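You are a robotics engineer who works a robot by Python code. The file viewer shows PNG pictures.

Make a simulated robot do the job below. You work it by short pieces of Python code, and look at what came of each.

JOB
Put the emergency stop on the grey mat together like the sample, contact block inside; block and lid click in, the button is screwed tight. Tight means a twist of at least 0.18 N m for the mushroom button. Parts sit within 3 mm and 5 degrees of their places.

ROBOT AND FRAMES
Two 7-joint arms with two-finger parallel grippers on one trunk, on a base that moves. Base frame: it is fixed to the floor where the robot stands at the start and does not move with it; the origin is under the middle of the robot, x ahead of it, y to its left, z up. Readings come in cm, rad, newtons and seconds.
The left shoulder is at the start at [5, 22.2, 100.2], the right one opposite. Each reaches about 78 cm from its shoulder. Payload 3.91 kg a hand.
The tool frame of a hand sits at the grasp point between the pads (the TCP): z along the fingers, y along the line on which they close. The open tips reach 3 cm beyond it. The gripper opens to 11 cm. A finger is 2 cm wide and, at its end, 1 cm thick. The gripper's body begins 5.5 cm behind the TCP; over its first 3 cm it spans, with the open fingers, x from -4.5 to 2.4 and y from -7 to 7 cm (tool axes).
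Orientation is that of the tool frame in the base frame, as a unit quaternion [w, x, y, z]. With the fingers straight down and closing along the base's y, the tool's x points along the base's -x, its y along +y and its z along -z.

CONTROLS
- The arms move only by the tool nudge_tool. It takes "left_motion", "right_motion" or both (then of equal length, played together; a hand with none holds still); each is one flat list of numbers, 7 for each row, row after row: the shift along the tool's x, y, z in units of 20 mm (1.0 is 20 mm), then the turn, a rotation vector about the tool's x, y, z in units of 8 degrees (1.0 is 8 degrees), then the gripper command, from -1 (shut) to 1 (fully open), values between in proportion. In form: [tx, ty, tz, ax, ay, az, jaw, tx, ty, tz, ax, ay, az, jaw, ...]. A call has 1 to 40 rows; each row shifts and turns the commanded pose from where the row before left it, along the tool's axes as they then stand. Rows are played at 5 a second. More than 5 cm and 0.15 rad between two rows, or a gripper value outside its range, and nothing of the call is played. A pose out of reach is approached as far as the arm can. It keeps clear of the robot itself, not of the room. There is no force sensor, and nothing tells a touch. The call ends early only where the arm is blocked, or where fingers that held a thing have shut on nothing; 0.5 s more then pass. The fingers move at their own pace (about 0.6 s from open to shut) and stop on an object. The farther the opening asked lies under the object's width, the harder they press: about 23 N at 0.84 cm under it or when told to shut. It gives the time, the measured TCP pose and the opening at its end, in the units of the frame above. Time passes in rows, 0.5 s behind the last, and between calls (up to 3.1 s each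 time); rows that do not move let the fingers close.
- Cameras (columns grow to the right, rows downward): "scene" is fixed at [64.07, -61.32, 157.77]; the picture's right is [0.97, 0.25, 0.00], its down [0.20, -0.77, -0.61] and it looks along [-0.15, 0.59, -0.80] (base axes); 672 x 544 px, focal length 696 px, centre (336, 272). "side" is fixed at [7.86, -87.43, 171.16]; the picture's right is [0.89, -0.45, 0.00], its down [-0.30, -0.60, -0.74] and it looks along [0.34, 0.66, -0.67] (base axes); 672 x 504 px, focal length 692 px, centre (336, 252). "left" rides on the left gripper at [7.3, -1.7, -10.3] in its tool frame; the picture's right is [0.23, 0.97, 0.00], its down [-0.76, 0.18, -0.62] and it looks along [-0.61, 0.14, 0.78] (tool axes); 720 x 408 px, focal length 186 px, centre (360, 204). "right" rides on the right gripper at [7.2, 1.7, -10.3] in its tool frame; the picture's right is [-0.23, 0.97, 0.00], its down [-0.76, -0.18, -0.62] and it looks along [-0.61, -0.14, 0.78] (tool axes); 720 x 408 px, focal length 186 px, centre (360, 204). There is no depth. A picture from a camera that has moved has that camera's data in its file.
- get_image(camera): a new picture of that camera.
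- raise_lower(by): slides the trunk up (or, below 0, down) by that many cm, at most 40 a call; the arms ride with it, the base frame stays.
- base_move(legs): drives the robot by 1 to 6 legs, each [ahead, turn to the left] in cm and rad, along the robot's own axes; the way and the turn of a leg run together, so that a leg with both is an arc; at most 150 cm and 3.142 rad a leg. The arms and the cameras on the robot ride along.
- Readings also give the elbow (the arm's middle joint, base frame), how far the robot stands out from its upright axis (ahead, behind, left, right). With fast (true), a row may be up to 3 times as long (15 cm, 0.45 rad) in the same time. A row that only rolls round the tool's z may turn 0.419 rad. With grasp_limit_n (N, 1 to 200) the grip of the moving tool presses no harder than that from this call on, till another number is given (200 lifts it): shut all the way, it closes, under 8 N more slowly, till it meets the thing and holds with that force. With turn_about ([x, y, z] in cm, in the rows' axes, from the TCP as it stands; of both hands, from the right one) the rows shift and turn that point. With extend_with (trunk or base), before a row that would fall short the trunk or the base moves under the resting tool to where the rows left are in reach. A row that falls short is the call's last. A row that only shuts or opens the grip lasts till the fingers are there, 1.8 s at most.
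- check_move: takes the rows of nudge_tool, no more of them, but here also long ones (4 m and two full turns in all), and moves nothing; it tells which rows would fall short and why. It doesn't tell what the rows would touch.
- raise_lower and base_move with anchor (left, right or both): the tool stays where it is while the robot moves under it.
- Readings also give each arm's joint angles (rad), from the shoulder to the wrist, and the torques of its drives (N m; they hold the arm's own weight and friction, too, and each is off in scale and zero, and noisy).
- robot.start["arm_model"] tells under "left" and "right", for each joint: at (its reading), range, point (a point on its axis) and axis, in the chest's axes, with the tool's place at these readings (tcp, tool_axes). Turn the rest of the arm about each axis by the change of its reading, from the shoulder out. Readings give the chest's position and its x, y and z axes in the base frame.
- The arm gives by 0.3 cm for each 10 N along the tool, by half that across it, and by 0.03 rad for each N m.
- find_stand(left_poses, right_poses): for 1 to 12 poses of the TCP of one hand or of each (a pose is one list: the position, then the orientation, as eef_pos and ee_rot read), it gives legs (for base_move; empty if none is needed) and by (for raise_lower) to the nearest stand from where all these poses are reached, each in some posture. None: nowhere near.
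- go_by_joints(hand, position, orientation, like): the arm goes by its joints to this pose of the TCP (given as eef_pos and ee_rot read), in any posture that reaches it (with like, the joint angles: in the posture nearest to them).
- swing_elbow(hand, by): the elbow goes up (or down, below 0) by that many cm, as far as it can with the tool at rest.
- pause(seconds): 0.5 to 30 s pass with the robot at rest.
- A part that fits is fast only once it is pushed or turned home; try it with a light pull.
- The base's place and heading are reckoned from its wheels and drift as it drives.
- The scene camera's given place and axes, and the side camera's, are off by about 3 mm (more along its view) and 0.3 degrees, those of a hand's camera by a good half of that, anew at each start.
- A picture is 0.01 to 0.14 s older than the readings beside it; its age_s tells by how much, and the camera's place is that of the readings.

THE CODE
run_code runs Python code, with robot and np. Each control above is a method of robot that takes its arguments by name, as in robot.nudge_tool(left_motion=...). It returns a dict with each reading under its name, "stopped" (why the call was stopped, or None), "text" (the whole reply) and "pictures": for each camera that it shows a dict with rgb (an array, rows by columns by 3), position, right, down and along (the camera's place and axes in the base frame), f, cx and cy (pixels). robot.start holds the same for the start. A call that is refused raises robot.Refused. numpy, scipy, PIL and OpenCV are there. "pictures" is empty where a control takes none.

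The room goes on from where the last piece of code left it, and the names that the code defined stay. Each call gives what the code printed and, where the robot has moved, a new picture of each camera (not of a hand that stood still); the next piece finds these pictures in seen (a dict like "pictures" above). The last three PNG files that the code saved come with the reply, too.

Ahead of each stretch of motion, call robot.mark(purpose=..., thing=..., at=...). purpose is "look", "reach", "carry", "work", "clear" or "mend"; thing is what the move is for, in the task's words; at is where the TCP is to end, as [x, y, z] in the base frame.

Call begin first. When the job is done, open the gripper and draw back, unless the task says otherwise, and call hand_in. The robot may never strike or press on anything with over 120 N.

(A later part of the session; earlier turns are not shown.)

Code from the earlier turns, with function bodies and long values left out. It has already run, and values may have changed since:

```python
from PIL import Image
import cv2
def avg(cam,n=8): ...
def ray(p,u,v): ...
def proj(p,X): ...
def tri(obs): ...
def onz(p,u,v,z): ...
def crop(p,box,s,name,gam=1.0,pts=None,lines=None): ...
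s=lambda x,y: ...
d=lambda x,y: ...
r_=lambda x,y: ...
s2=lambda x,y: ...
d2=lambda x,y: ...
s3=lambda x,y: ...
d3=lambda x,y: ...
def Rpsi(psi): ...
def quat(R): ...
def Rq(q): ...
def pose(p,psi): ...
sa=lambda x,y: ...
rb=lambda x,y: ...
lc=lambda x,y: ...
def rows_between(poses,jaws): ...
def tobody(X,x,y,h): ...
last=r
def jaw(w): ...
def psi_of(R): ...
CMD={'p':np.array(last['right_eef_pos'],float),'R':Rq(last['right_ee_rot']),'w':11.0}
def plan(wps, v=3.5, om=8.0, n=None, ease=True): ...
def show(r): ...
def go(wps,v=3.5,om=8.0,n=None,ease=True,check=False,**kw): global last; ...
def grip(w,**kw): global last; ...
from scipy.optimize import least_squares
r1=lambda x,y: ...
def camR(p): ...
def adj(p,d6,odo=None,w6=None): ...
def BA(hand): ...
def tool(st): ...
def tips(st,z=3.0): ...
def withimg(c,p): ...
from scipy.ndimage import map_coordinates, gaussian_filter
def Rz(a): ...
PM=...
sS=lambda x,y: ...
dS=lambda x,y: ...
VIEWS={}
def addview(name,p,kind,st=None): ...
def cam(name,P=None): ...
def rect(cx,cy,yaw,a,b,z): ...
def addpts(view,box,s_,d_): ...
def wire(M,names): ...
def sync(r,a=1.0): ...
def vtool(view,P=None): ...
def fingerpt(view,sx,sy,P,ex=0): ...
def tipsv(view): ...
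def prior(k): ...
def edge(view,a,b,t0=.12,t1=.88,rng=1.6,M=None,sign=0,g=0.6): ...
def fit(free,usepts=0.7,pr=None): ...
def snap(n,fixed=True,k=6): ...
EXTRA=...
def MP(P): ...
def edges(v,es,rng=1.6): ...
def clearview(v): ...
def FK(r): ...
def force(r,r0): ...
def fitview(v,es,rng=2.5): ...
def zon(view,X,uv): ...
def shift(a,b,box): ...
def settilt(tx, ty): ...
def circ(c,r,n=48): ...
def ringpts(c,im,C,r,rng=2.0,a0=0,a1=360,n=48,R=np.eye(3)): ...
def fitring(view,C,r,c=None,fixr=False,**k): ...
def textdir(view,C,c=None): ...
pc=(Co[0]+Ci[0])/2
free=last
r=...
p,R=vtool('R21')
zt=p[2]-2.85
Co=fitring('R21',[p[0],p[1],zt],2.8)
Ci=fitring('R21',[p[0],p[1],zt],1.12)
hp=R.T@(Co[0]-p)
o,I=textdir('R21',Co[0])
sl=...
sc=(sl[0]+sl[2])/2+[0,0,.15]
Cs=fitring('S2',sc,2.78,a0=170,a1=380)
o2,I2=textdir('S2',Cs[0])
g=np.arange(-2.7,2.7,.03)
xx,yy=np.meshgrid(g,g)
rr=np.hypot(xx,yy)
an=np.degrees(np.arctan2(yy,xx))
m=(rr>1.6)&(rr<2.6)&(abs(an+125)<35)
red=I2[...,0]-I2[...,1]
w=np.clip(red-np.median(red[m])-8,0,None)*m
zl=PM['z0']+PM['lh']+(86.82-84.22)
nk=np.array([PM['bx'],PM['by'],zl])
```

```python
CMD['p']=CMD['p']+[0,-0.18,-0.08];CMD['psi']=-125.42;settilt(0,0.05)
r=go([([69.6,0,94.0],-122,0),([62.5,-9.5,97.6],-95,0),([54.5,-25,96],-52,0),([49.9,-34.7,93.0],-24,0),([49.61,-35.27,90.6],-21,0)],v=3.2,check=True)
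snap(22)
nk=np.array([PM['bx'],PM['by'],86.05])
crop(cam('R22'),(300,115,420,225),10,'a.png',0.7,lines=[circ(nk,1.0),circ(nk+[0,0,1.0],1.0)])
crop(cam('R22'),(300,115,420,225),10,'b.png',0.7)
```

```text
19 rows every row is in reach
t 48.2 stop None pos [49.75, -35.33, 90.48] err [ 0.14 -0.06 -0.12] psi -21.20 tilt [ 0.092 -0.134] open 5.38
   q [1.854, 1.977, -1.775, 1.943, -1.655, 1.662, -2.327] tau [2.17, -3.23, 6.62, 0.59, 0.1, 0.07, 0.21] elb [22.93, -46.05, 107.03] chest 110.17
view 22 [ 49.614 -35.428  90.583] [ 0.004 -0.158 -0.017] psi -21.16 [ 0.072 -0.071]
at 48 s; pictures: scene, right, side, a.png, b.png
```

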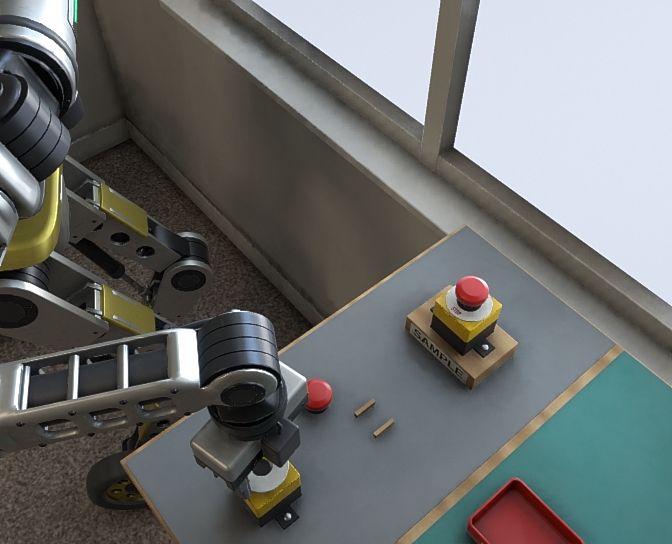

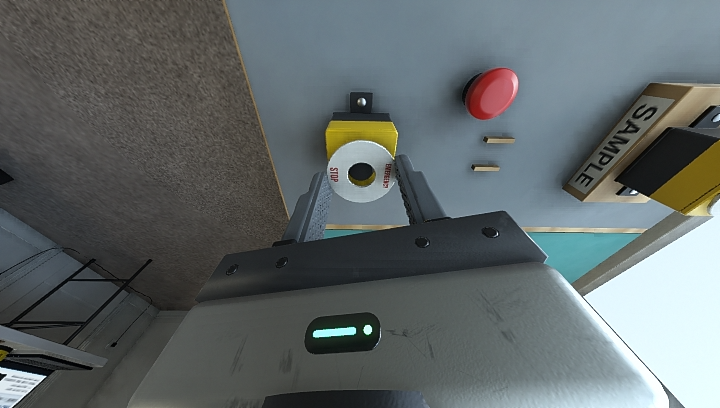

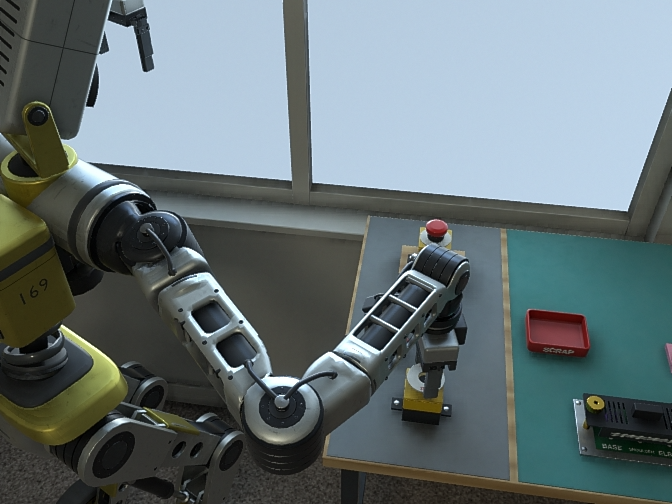

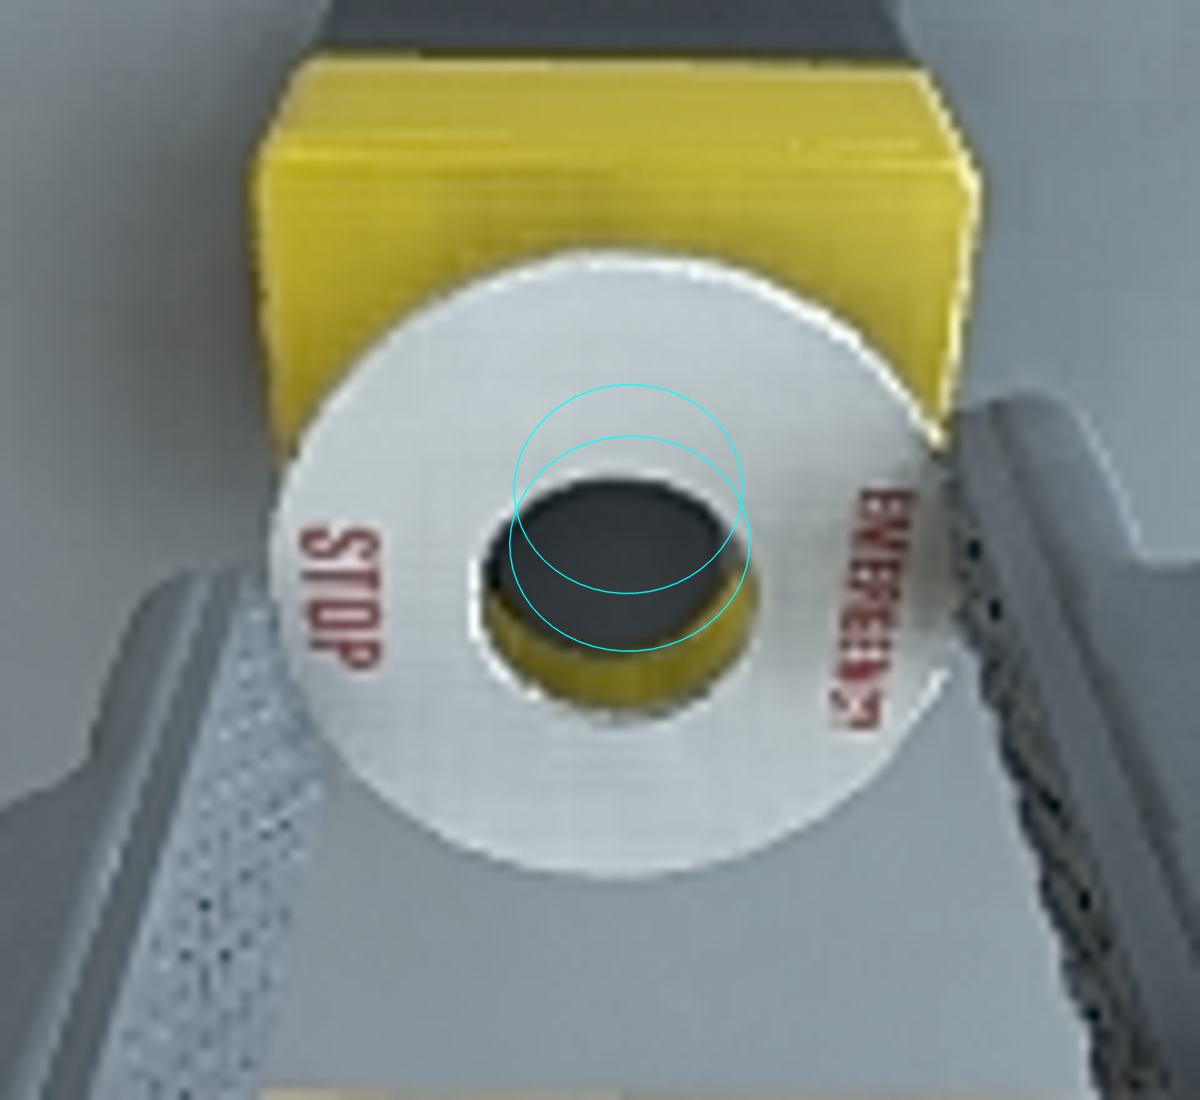

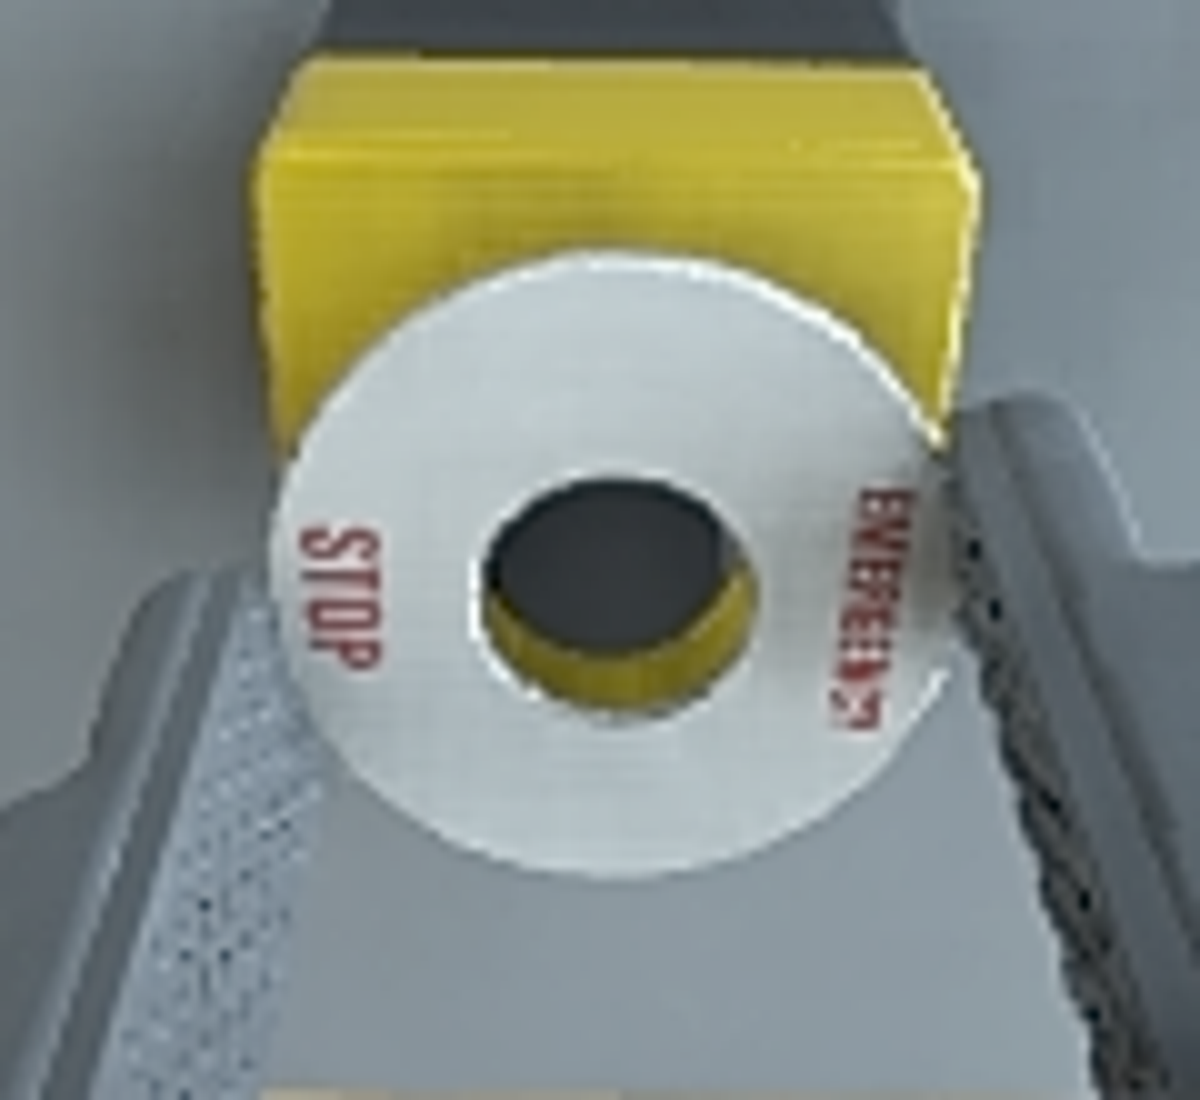

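```python
p,R=vtool('R22')
Cn=fitring('R22',[49.55,-35.42,87.05],1.0,fixr=True,a0=-105,a1=25,n=24);print(Cn)
Ci=fitring('R22',[p[0],p[1],p[2]-2.85],2.8);print(Ci)
off=Cn[0][:2]-Ci[0][:2];print('off',off); print(textdir('R22',Ci[0])[0])
free=last
if np.linalg.norm(off)<0.25:
    t3=CMD['p'][:2]+off
    r=go([([t3[0],t3[1],90.3],-21,0),([t3[0],t3[1],89.1],-21,0)],v=0.4,n=5);print('F',force(r,free))
    snap(23)
    crop(cam('R23'),(300,115,420,225),10,'a.png',0.7,lines=[circ(nk,1.0),circ(nk+[0,0,1.0],1.0)])
```

```text
(array([ 49.571, -35.463,  87.05 ]), np.float64(1.0), 0.033, 21)
(array([ 49.667, -35.409,  87.733]), np.float64(2.815), 0.035, 46)
off [-0.095 -0.054]
[(51.9, 32639), (-125.3, 24462)]
t 49.4 stop None pos [49.41, -35.25, 89.12] err [-0.105  0.074  0.02 ] psi -21.32 tilt [ 0.113 -0.021] open 5.38
   q [1.834, 1.986, -1.808, 1.95, -1.67, 1.611, -2.323] tau [1.86, -2.14, 5.59, 0.88, 0.17, 0.29, 0.23] elb [22.66, -45.78, 106.75] chest 110.16
F [-1.295 -0.15  -2.393]
view 23 [ 49.495 -35.27   89.194] [-0.02   0.055  0.094] psi -21.20 [ 0.202 -0.169]
at 49 s; pictures: scene, right, side, a.png
```

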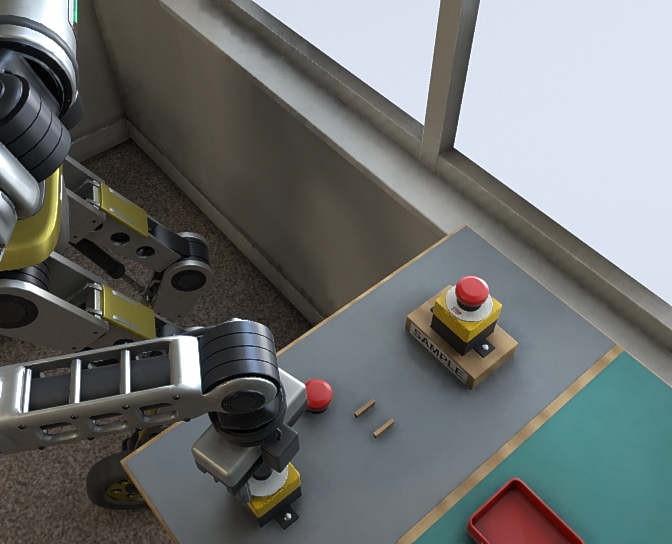

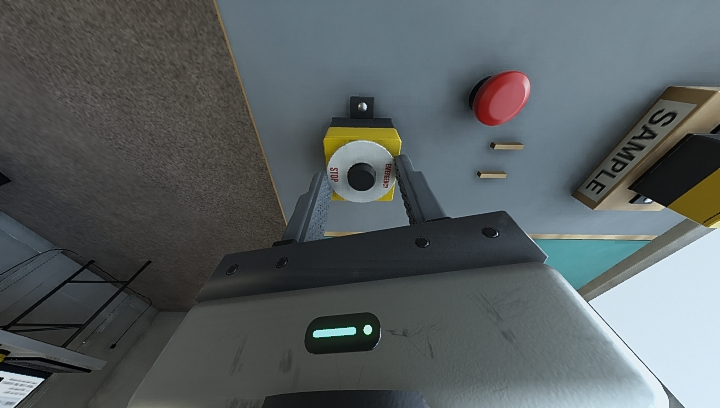

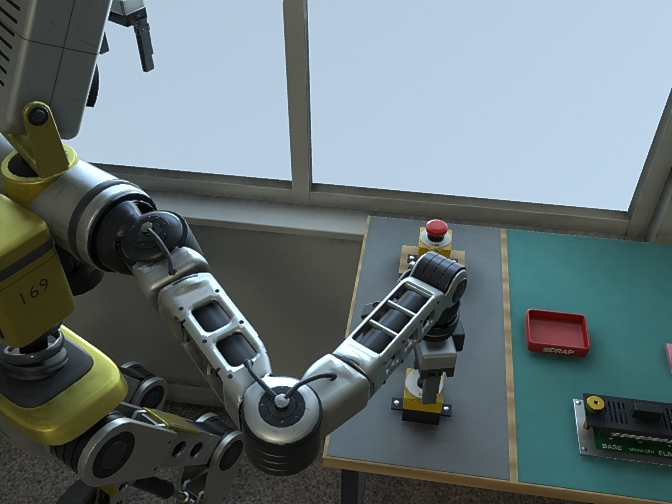

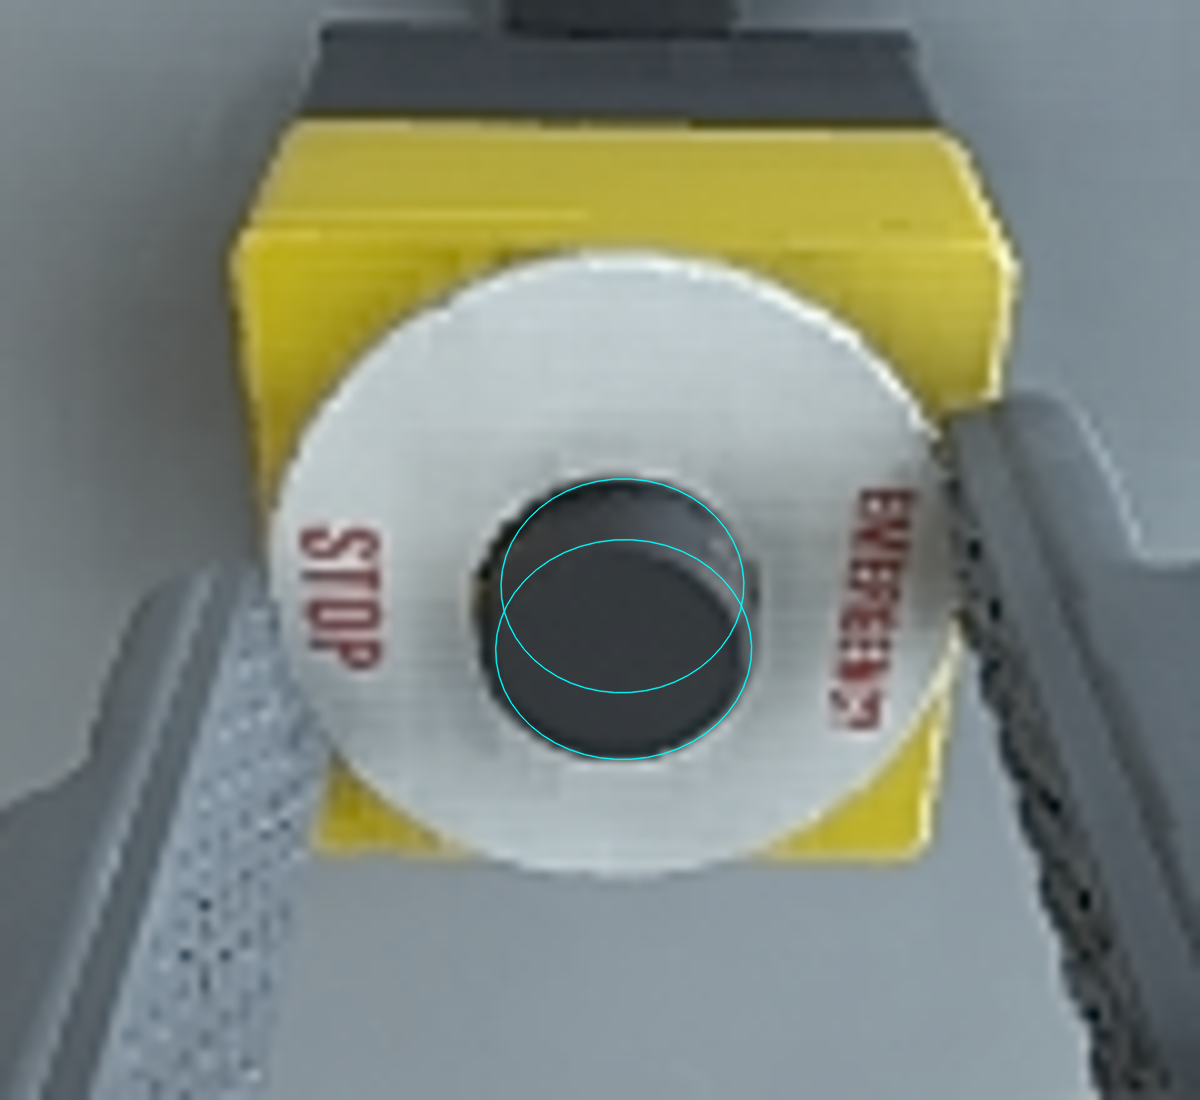

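```python
bt,e=tri([(cam('S2'),)+s2(210,168)[1:],(cam('D2'),)+d2(217,180)[1:]]);print(bt,e)
def redsil(view,C):
    im=VIEWS[view]['im'];c=cam(view);q=proj(c,C);k=4
    red=cv2.resize((im[...,0]-0.5*(im[...,1]+im[...,2])).astype(np.float32),None,fx=k,fy=k,interpolation=cv2.INTER_LINEAR)
    g=cv2.resize((im[...,0]-im[...,1]).astype(np.float32),None,fx=k,fy=k,interpolation=cv2.INTER_LINEAR)
    cs,_=cv2.findContours(((red>35)&(g>33)).astype(np.uint8),cv2.RETR_EXTERNAL,cv2.CHAIN_APPROX_NONE)
    cs=[(x[:,0]+.5)/k for x in cs if len(x)>150];x=min(cs,key=lambda x:np.linalg.norm(x.mean(0)-q));x=x[x[:,1]>2]
    return x[::max(1,len(x)//50)]
def silres(c,q,C,prof):
    P_=np.vstack([proj(c,circ([C[0],C[1],C[2]+z],r,60)) for z,r in prof]);a=np.linspace(0,2*np.pi,180,endpoint=False);N_=np.c_[np.cos(a),np.sin(a)]
    return (q@N_.T-(P_@N_.T).max(0)).max(1)
vs=['S21','D21','R2','R5','R12','R13','R22','R23','R14'];SI={v:redsil(v,bt) for v in vs};CC={v:cam(v) for v in vs}
prof=lambda x:[(x[2],x[4]),(x[3],x[4]),(x[5],x[6])]
so=least_squares(lambda x:np.r_[np.concatenate([silres(CC[v],SI[v],[x[0],x[1],PM['z0']],prof(x))*(0.4 if v in('R22','R23','R14') else 1) for v in vs]),(x[6]-1.25)*20],[bt[0],bt[1],1.8,2.4,1.95,2.9,1.25],loss='soft_l1',f_scale=.5);print(so.x,np.std(so.fun));BP=so.x
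bc=np.array([BP[0],BP[1],PM['z0']])
Lb=[circ(bc+[0,0,z],r) for z,r in prof(BP)+[(0,1.5)]]
crop(cam('R15'),(465,5,575,105),10,'a.png',0.6,lines=Lb)
crop(cam('D21'),(375,322,420,365),20,'b.png',0.6,lines=Lb)
```

```text
[ 52.091 -23.094  83.059] [array([0.01, 0.19]), array([-0.08, -0.1 ])]
[ 52.082 -23.213   2.006   2.348   1.951   2.9     1.25 ] 0.7074527786849941
at 49 s; pictures: a.png, b.png
```

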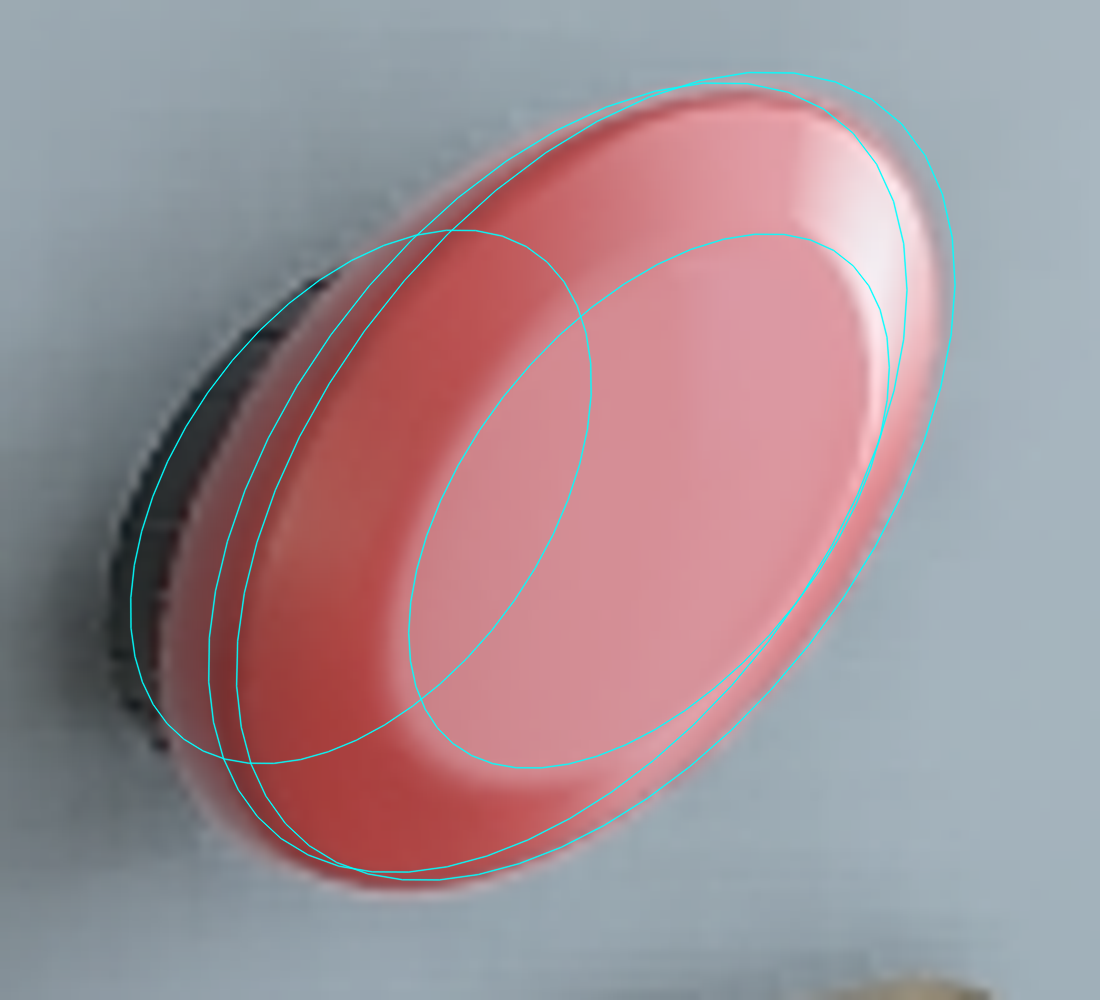

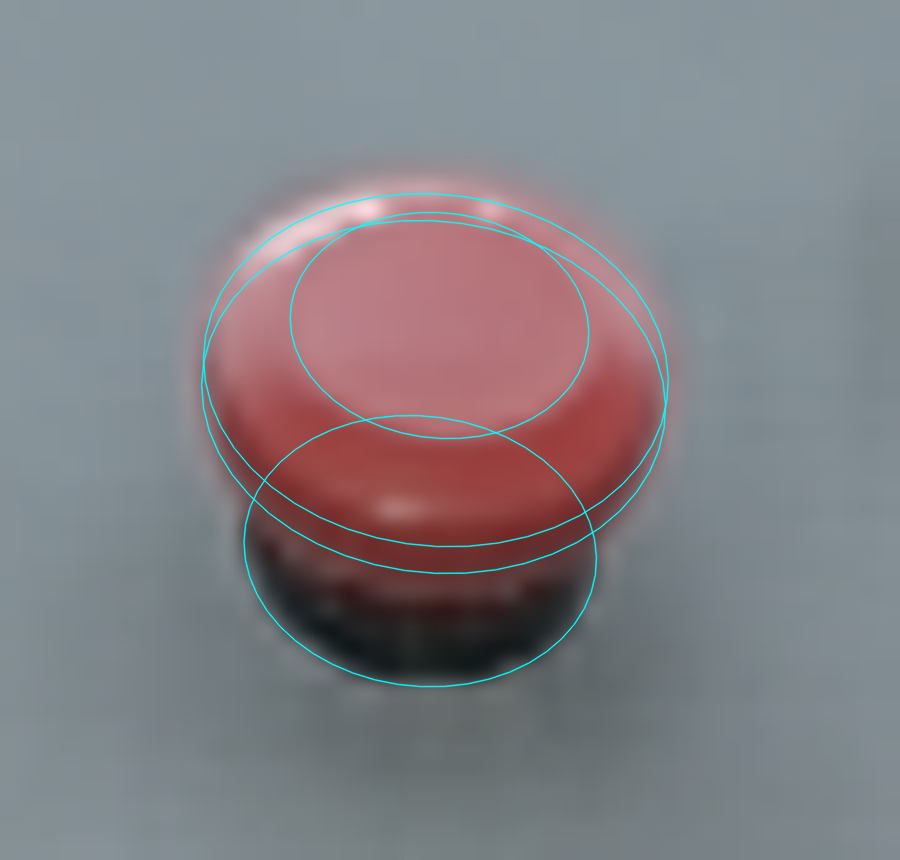

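```python
robot.mark(purpose='clear',thing='legend plate',at=[49.6,-35.3,91.5])
grip(6.6)
bc=np.array([52.09,-23.12,PM['z0']])
robot.mark(purpose='reach',thing='mushroom button',at=[52.09,-23.12,84.0])
CMD['psi']=-21.2;settilt(.08,-.1)
r=go([([49.6,-35.0,91.2],-19,6.6),([51.0,-29,91.6],-5,6.0),([52.0,-23.5,90.2],7,5.6),([bc[0],bc[1],87.0],10,5.6)],v=2.4,check=True)
snap(24)
Lb=[circ(bc+[0,0,z],r) for z,r in [(2.2,1.98),(2.9,1.25),(0,1.5)]]
crop(cam('R24'),(300,110,420,210),10,'a.png',0.7,lines=Lb+tipsv('R24'))
```

```text
t 50.0 stop None pos [49.37, -35.29, 89.08] err [-0.145  0.034 -0.02 ] psi -21.32 tilt [ 0.113 -0.021] open 6.58
   q [1.833, 1.986, -1.81, 1.95, -1.67, 1.607, -2.323] tau [2.49, -2.76, 6.54, 0.85, 0.14, 0.08, 0.2] elb [22.66, -45.95, 106.96] chest 110.16
10 rows every row is in reach
t 52.4 stop None pos [51.87, -23.3, 86.95] err [-0.22 -0.18 -0.05] psi 9.98 tilt [-0.114 -0.01 ] open 5.66
   q [1.698, 1.658, -1.838, 2.026, -1.642, 1.452, -2.466] tau [5.5, -1.17, 5.91, 0.61, -0.02, -0.09, 0.25] elb [31.46, -43.39, 109.5] chest 110.16
view 24 [ 51.95  -23.297  86.997] [-0.14  -0.177 -0.003] psi 9.97 [-0.116 -0.252]
at 52 s; pictures: scene, right, side, a.png
```

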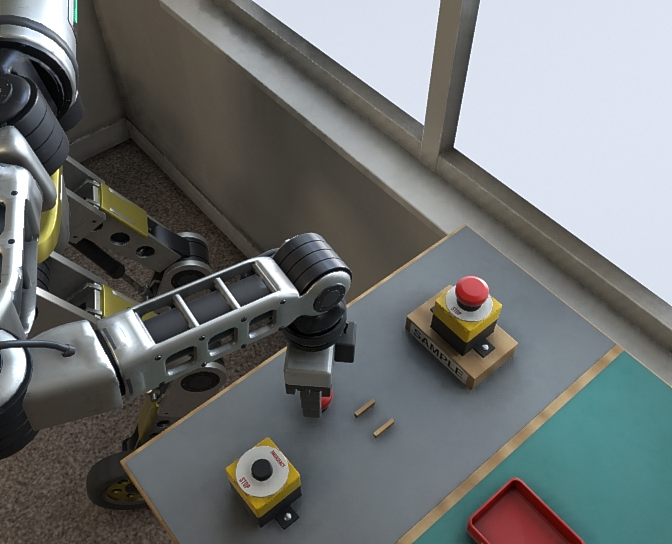

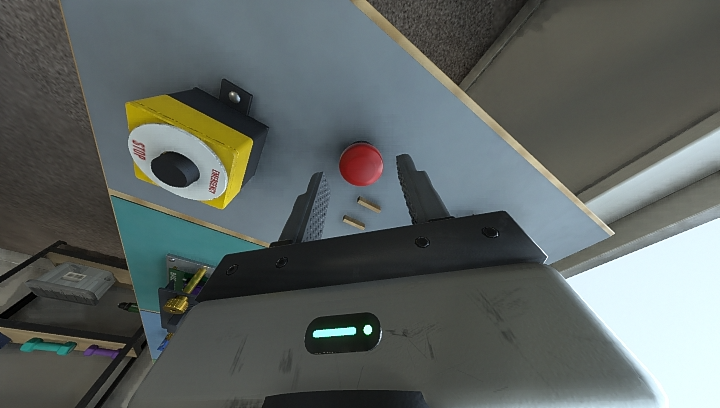

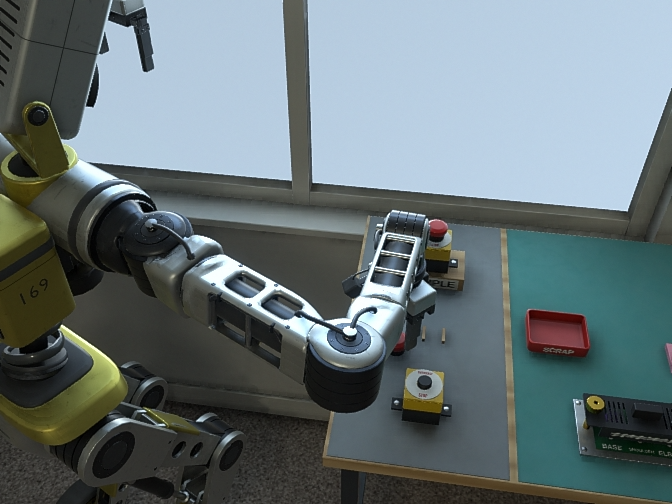

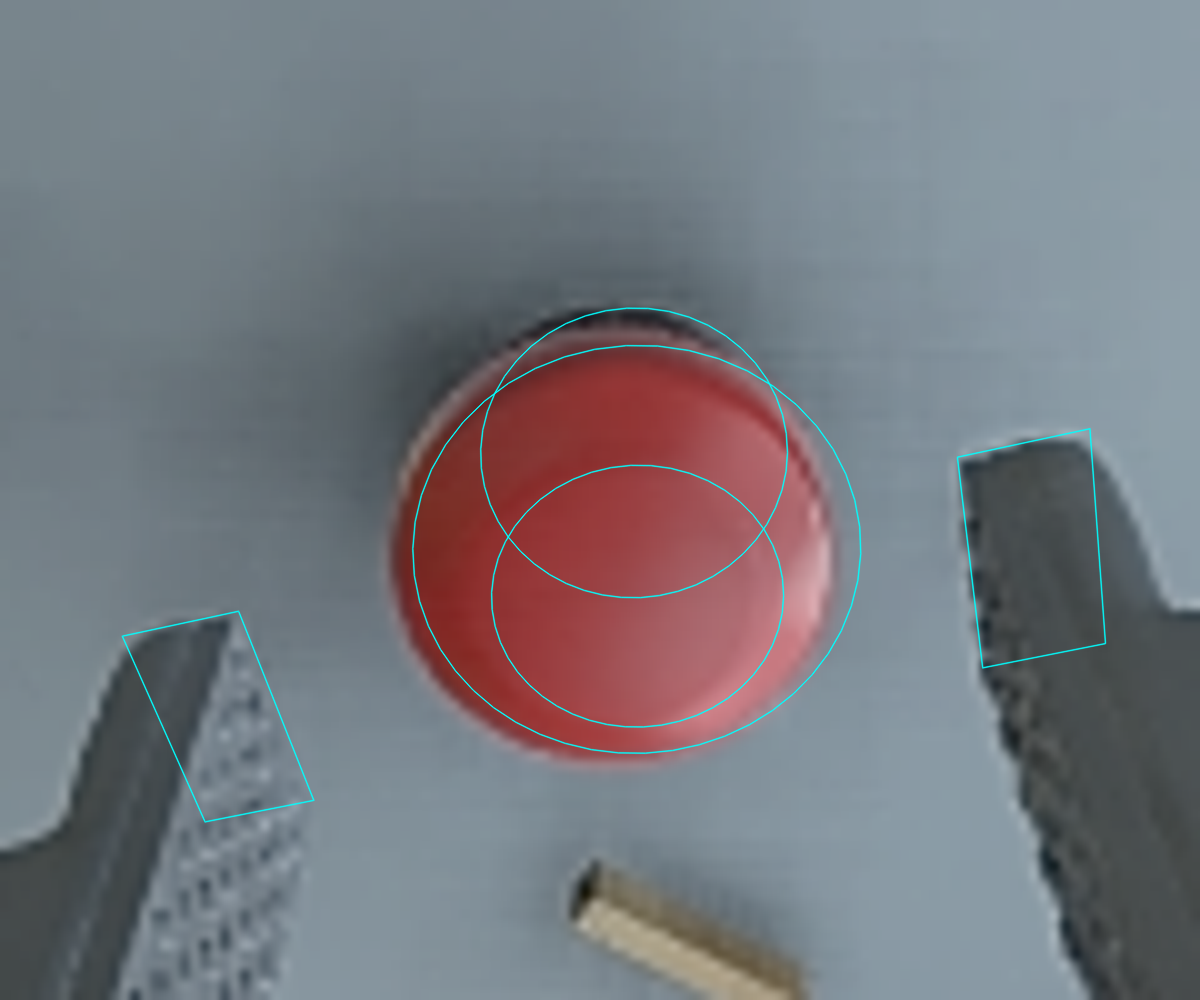

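```python
p,R=vtool('R24');print(p)
print(fitring('R24',[52.1,-23.33,82.41],1.97,a0=-95,a1=90))
print(fitring('R24',[52.1,-23.33,80.21],1.5,fixr=True,a0=150,a1=200,n=12,rng=1.2))
print('neck',fitring('R24',[49.61,-35.4,87.05],1.02,a0=-130,a1=20),'plate',fitring('R24',[49.61,-35.4,86.25],2.8))
print('S',fitring('S24',[49.61,-35.3,86.25],2.8),textdir('S24',np.array([49.61,-35.27,86.25]))[0],'D',fitring('D24',[49.61,-35.3,86.25],2.8))
for v in ['R2','R5','R12','R13','S21','D21']:
    c=cam(v);az=np.degrees(np.arctan2(bc[1]-c['position'][1],bc[0]-c['position'][0]));w=60 if v in('R12','R13') else 95
    print(v,fitring(v,[52.1,-23.2,82.41],1.97,fixr=True,a0=az-w,a1=az+w,rng=3))
crop(cam('R24'),(110,70,280,220),8,'a.png',0.7)
```

```text
[ 51.95  -23.297  86.997]
(array([ 52.218, -23.33 ,  82.41 ]), np.float64(1.94), 0.016, 48)
(array([ 52.071, -23.284,  80.21 ]), np.float64(1.5), 0.013, 12)
neck (array([ 49.631, -35.352,  87.05 ]), np.float64(0.986), 0.014, 48) plate (array([ 49.552, -35.188,  86.25 ]), np.float64(2.795), 0.038, 43)
S (array([ 49.626, -35.247,  86.25 ]), np.float64(2.816), 0.029, 47) [(56.1, 23644), (-126.5, 15291)] D (array([ 49.585, -35.224,  86.25 ]), np.float64(2.812), 0.094, 47)
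R2 (array([ 52.094, -23.225,  82.41 ]), np.float64(1.97), 0.004, 29)
R5 (array([ 52.197, -23.143,  82.41 ]), np.float64(1.97), 0.024, 48)
Traceback (most recent call last):
  File "code42", line 9, in <module>
    print(v,fitring(v,[52.1,-23.2,82.41],1.97,fixr=True,a0=az-w,a1=az+w,rng=3))
            ~~~~~~~^^^^^^^^^^^^^^^^^^^^^^^^^^^^^^^^^^^^^^^^^^^^^^^^^^^^^^^^^^^
  File "code35", line 16, in fitring
    so=least_squares(lambda x:np.r_[np.linalg.norm(X[:,:2]-x[:2],axis=1)-x[2],(x[2]-r)*(1000 if fixr else 0)],[C[0],C[1],r],loss='soft_l1',f_scale=.02);C[:2]=so.x[:2];r=so.x[2]
  File "code35", line 16, in <lambda>
    so=least_squares(lambda x:np.r_[np.linalg.norm(X[:,:2]-x[:2],axis=1)-x[2],(x[2]-r)*(1000 if fixr else 0)],[C[0],C[1],r],loss='soft_l1',f_scale=.02);C[:2]=so.x[:2];r=so.x[2]
                                                   ~^^^^^^
IndexError: too many indices for array: array is 1-dimensional, but 2 were indexed
at 52 s; pictures: none, as the robot has not moved
```

```python
CMD['p']=np.array([51.93,-23.28,86.98]);settilt(-.08,-.1)
r=go([([52.10,-23.28,84.0],10,5.0)],v=1.5)
r=grip(0,grasp_limit_n=12)
snap(25)
p,R=vtool('R25')
C=fitring('R25',[p[0],p[1],82.5],1.95,a0=-95,a1=90);print(C,R.T@(C[0]-p))
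print('neck',fitring('R25',[49.61,-35.3,87.05],1.0,a0=-130,a1=20,rng=3))
Lb=[circ(np.array([p[0],p[1],80.21+z]),r) for z,r in [(2.3,1.95),(2.9,1.25),(0,1.5)]]
crop(cam('R25'),(300,125,420,225),10,'a.png',0.7,lines=Lb)
```

```text
t 53.6 stop None pos [52.26, -23.22, 84.1] err [0.16 0.06 0.1 ] psi 9.98 tilt [-0.01   0.114] open 4.99
   q [1.637, 1.632, -1.883, 1.997, -1.676, 1.344, -2.464] tau [5.51, -1.03, 5.91, 0.15, 0.07, 0.02, 0.22] elb [32.15, -43.11, 109.78] chest 110.16
t 54.6 stop None pos [52.25, -23.23, 84.1] err [0.15 0.05 0.1 ] psi 9.98 tilt [-0.01   0.114] open 3.74
   q [1.637, 1.632, -1.883, 1.997, -1.677, 1.344, -2.464] tau [5.99, -0.69, 5.85, 0.11, 0.09, -0.05, 0.16] elb [32.15, -43.11, 109.78] chest 110.16
view 25 [ 52.226 -23.287  84.02 ] [ 0.126 -0.007  0.02 ] psi 9.99 [0.084 0.062]
(array([ 52.183, -23.305,  82.5  ]), np.float64(1.945), 0.016, 48) [ 0.049 -0.011  1.52 ]
neck (array([ 49.64 , -35.443,  87.05 ]), np.float64(0.972), 0.012, 48)
at 55 s; pictures: scene, right, side, a.png
```

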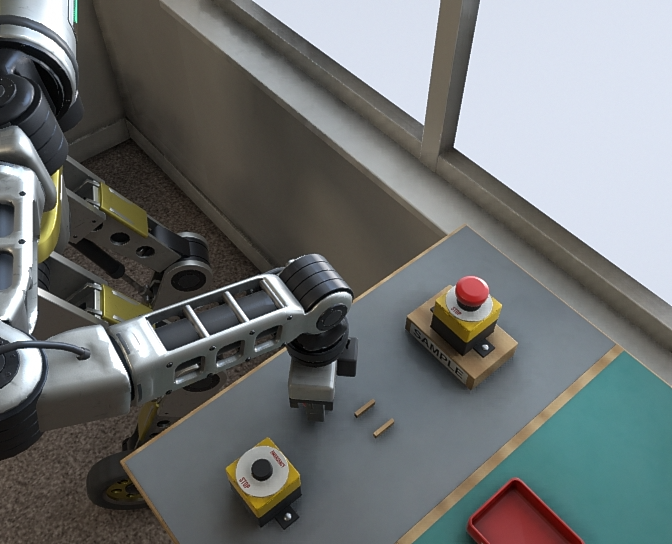

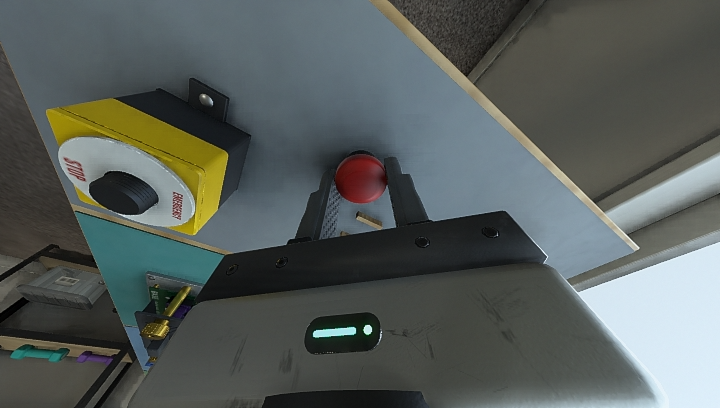

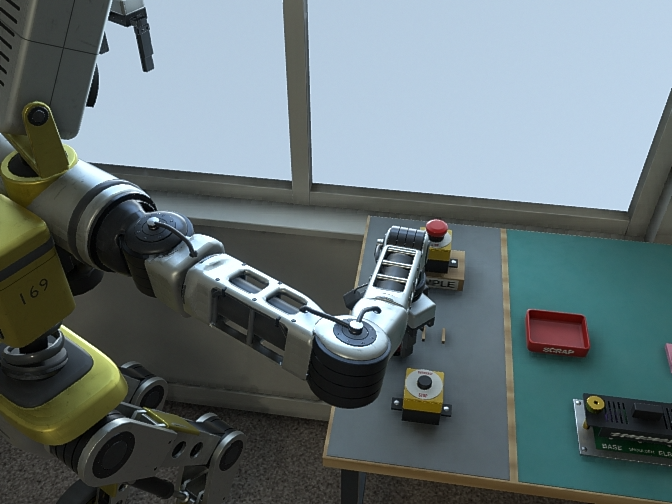

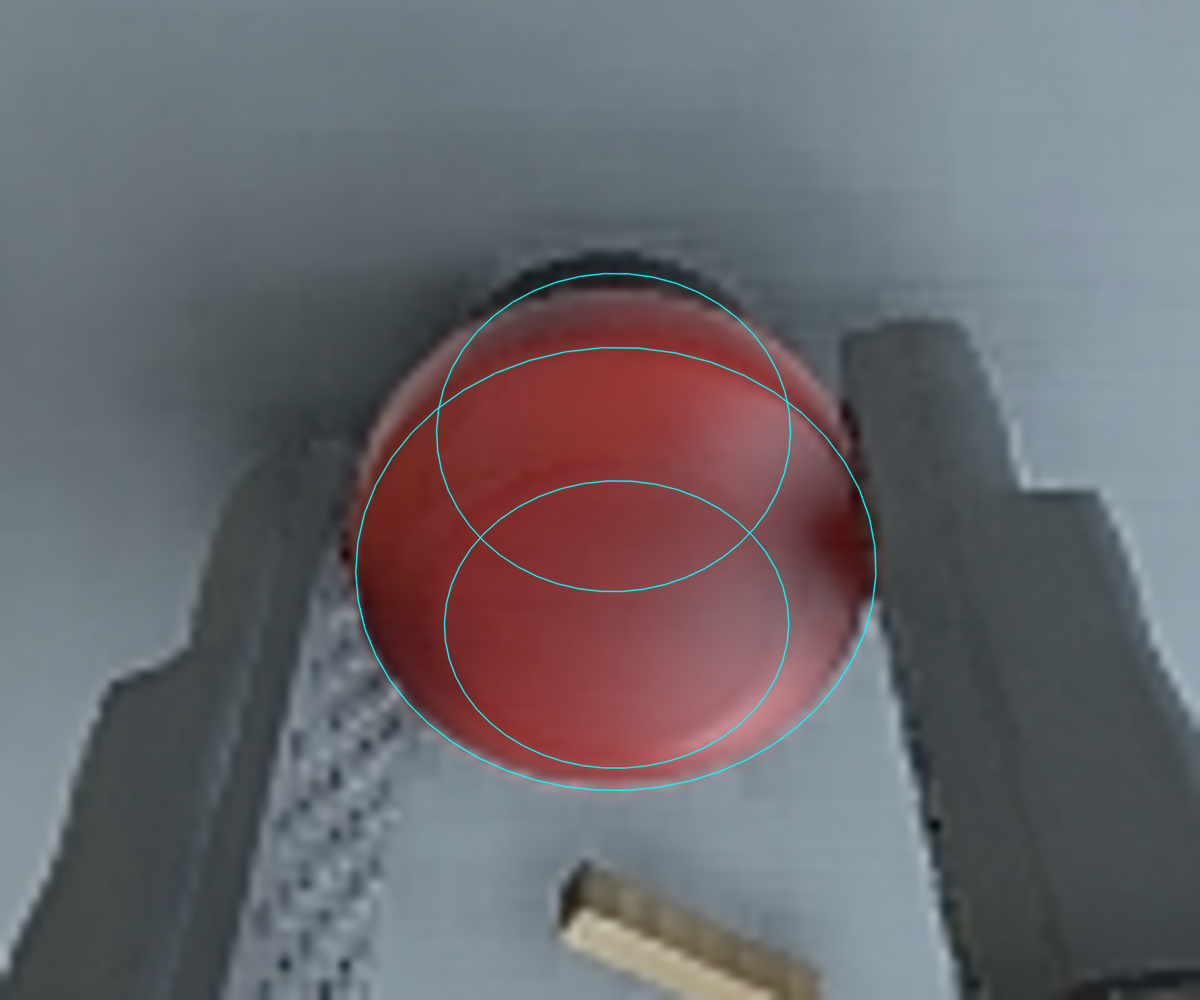

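```python
from scipy.spatial import ConvexHull
def hullpts(c,C,prof): 
    P_=np.vstack([proj(c,circ([C[0],C[1],C[2]+z],r,72)[:-1]) for z,r in prof]);return P_[ConvexHull(P_).vertices]
def siledge(view,C,prof,rng=3.0):
    c=cam(view);H=hullpts(c,C,prof);im=VIEWS[view]['im'];out=[]
    g=im[...,0]-im[...,1]
    for i in range(len(H)):
        tt=H[(i+1)%len(H)]-H[i-1];nn=np.array([-tt[1],tt[0]])/np.linalg.norm(tt)
        if nn@(H[i]-H.mean(0))<0: nn=-nn
        if H[i][1]<5: continue
        ss=np.arange(-rng,rng+.01,.1);q=H[i]+ss[:,None]*nn
        sm=lambda q:map_coordinates(g,[q[:,1]-.5,q[:,0]-.5],order=1)
        gr=sm(q-1.0*nn)-sm(q+1.0*nn);j=gr.argmax()
        if 0<j<len(ss)-1 and gr[j]>15:
            w=np.clip(gr-0.7*gr[j],0,None);out.append((q*w[:,None]).sum(0)/w.sum())
    return np.array(out)
PM['zl']=2.62
EXTRA['nt']=lambda P:rect(P['bx'],P['by'],P['byaw'],P['la'],P['la'],P['z0']+P['lh']+P['zl'])
EXTRA['nb']=lambda P:rect(P['bx'],P['by'],P['byaw'],P['la'],P['la'],P['z0']+P['lb']+P['zl'])
for v in ['R24','R25']: fitview(v,['bb0 bb1','bb0 bb3 0.03 0.25','bb0 bb3 0.75 0.95','nb0 nb3','nb0 nb1','nt1 nt2 0.05 0.25','nt2 nt3 0.75 0.95','nt3 nb3','bb3 bt3'],3)
prof=lambda x:[(x[0],x[1]),(x[2],x[3]),(x[4],x[5])]
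x=np.array([1.3,1.8,2.2,1.96,2.4,1.9,52.1,-23.2,52.1,-23.25])
vs=['S21','D21','R2','R5','R12','R13','R24','R25'];CC={v:cam(v) for v in vs}
cen=lambda x,v:[x[8],x[9],PM['z0']] if v=='R25' else [x[6],x[7],PM['z0']]
x0=x.copy()
for it in range(3):
    SI={v:siledge(v,cen(x,v),prof(x)) for v in vs}
    so=least_squares(lambda x:np.r_[np.concatenate([silres(CC[v],SI[v],cen(x,v),prof(x)) for v in vs]),(x-x0)*2],x,loss='soft_l1',f_scale=.3);x=so.x
print(x,{v:round(float(np.std(silres(CC[v],SI[v],cen(x,v),prof(x)))),2) for v in vs});BX_=x
p25,Q25=vtool('R25',PM);hbn=Q25.T@(np.array(cen(x,'R25'))-p25);print('button foot in tool',hbn)
```

```text
cost 152.6 
cost 148.2 
R24 [ 51.895 -23.168  87.069] psi 9.75 [ 0.024 -0.318]
cost 179.7 
cost 178.9 
R25 [ 52.17  -23.095  84.073] psi 9.75 [ 0.354 -0.064]
[  1.291   1.462   2.097   1.961   2.488   1.917  52.078 -23.199  52.045
 -23.106] {'S21': 0.35, 'D21': 0.28, 'R2': 0.29, 'R5': 0.55, 'R12': 0.13, 'R13': 0.21, 'R24': 0.35, 'R25': 0.53}
button foot in tool [0.148 0.019 3.864]
at 55 s; pictures: none, as the robot has not moved
```

```python
ecc=np.array([0.12,0,0]);NK=np.array([PM['bx'],PM['by'],0])
def tcp_at(psi,z,d=np.zeros(3)): return NK+d-Rpsi(psi)@ecc+[0,0,z]
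CMD['p']=CMD['p']+[0.1,0.12,0.05]
robot.mark(purpose='carry',thing='mushroom button',at=[49.73,-35.25,90.3])
r=go([([52.1,-23.7,88.5],10,0),([51.2,-28.5,92.0],10,0),(tcp_at(10,92.3)+[.1,.5,0],10,0),(tcp_at(10,91.3),10,0)],v=2.3,check=True)
snap(26)
W=wire(MP(PM),['bb','nt','nb'])
crop(cam('R26'),(295,90,435,220),8,'a.png',0.7,lines=W)
crop(cam('S26'),(215,430,315,535),9,'b.png',0.7,lines=[circ(nk+[0,0,1.0],1.0)])
crop(cam('D26'),(385,345,465,430),12,'c.png',0.7,lines=[circ(nk+[0,0,1.0],1.0)])
```

```text
10 rows every row is in reach
t 57.0 stop None pos [49.88, -35.19, 91.18] err [ 0.151  0.062 -0.12 ] psi 9.98 tilt [-0.01   0.114] open 3.74
   q [1.848, 1.969, -1.752, 1.936, -1.641, 1.677, -2.869] tau [2.23, -2.84, 6.55, 0.4, -0.01, -0.08, 0.18] elb [23.3, -45.91, 107.18] chest 110.13
view 26 [ 49.863 -35.301  91.097] [ 0.134 -0.049 -0.203] psi 10.05 [0.061 0.166]
at 57 s; pictures: scene, right, side, a.png, b.png, c.png
```

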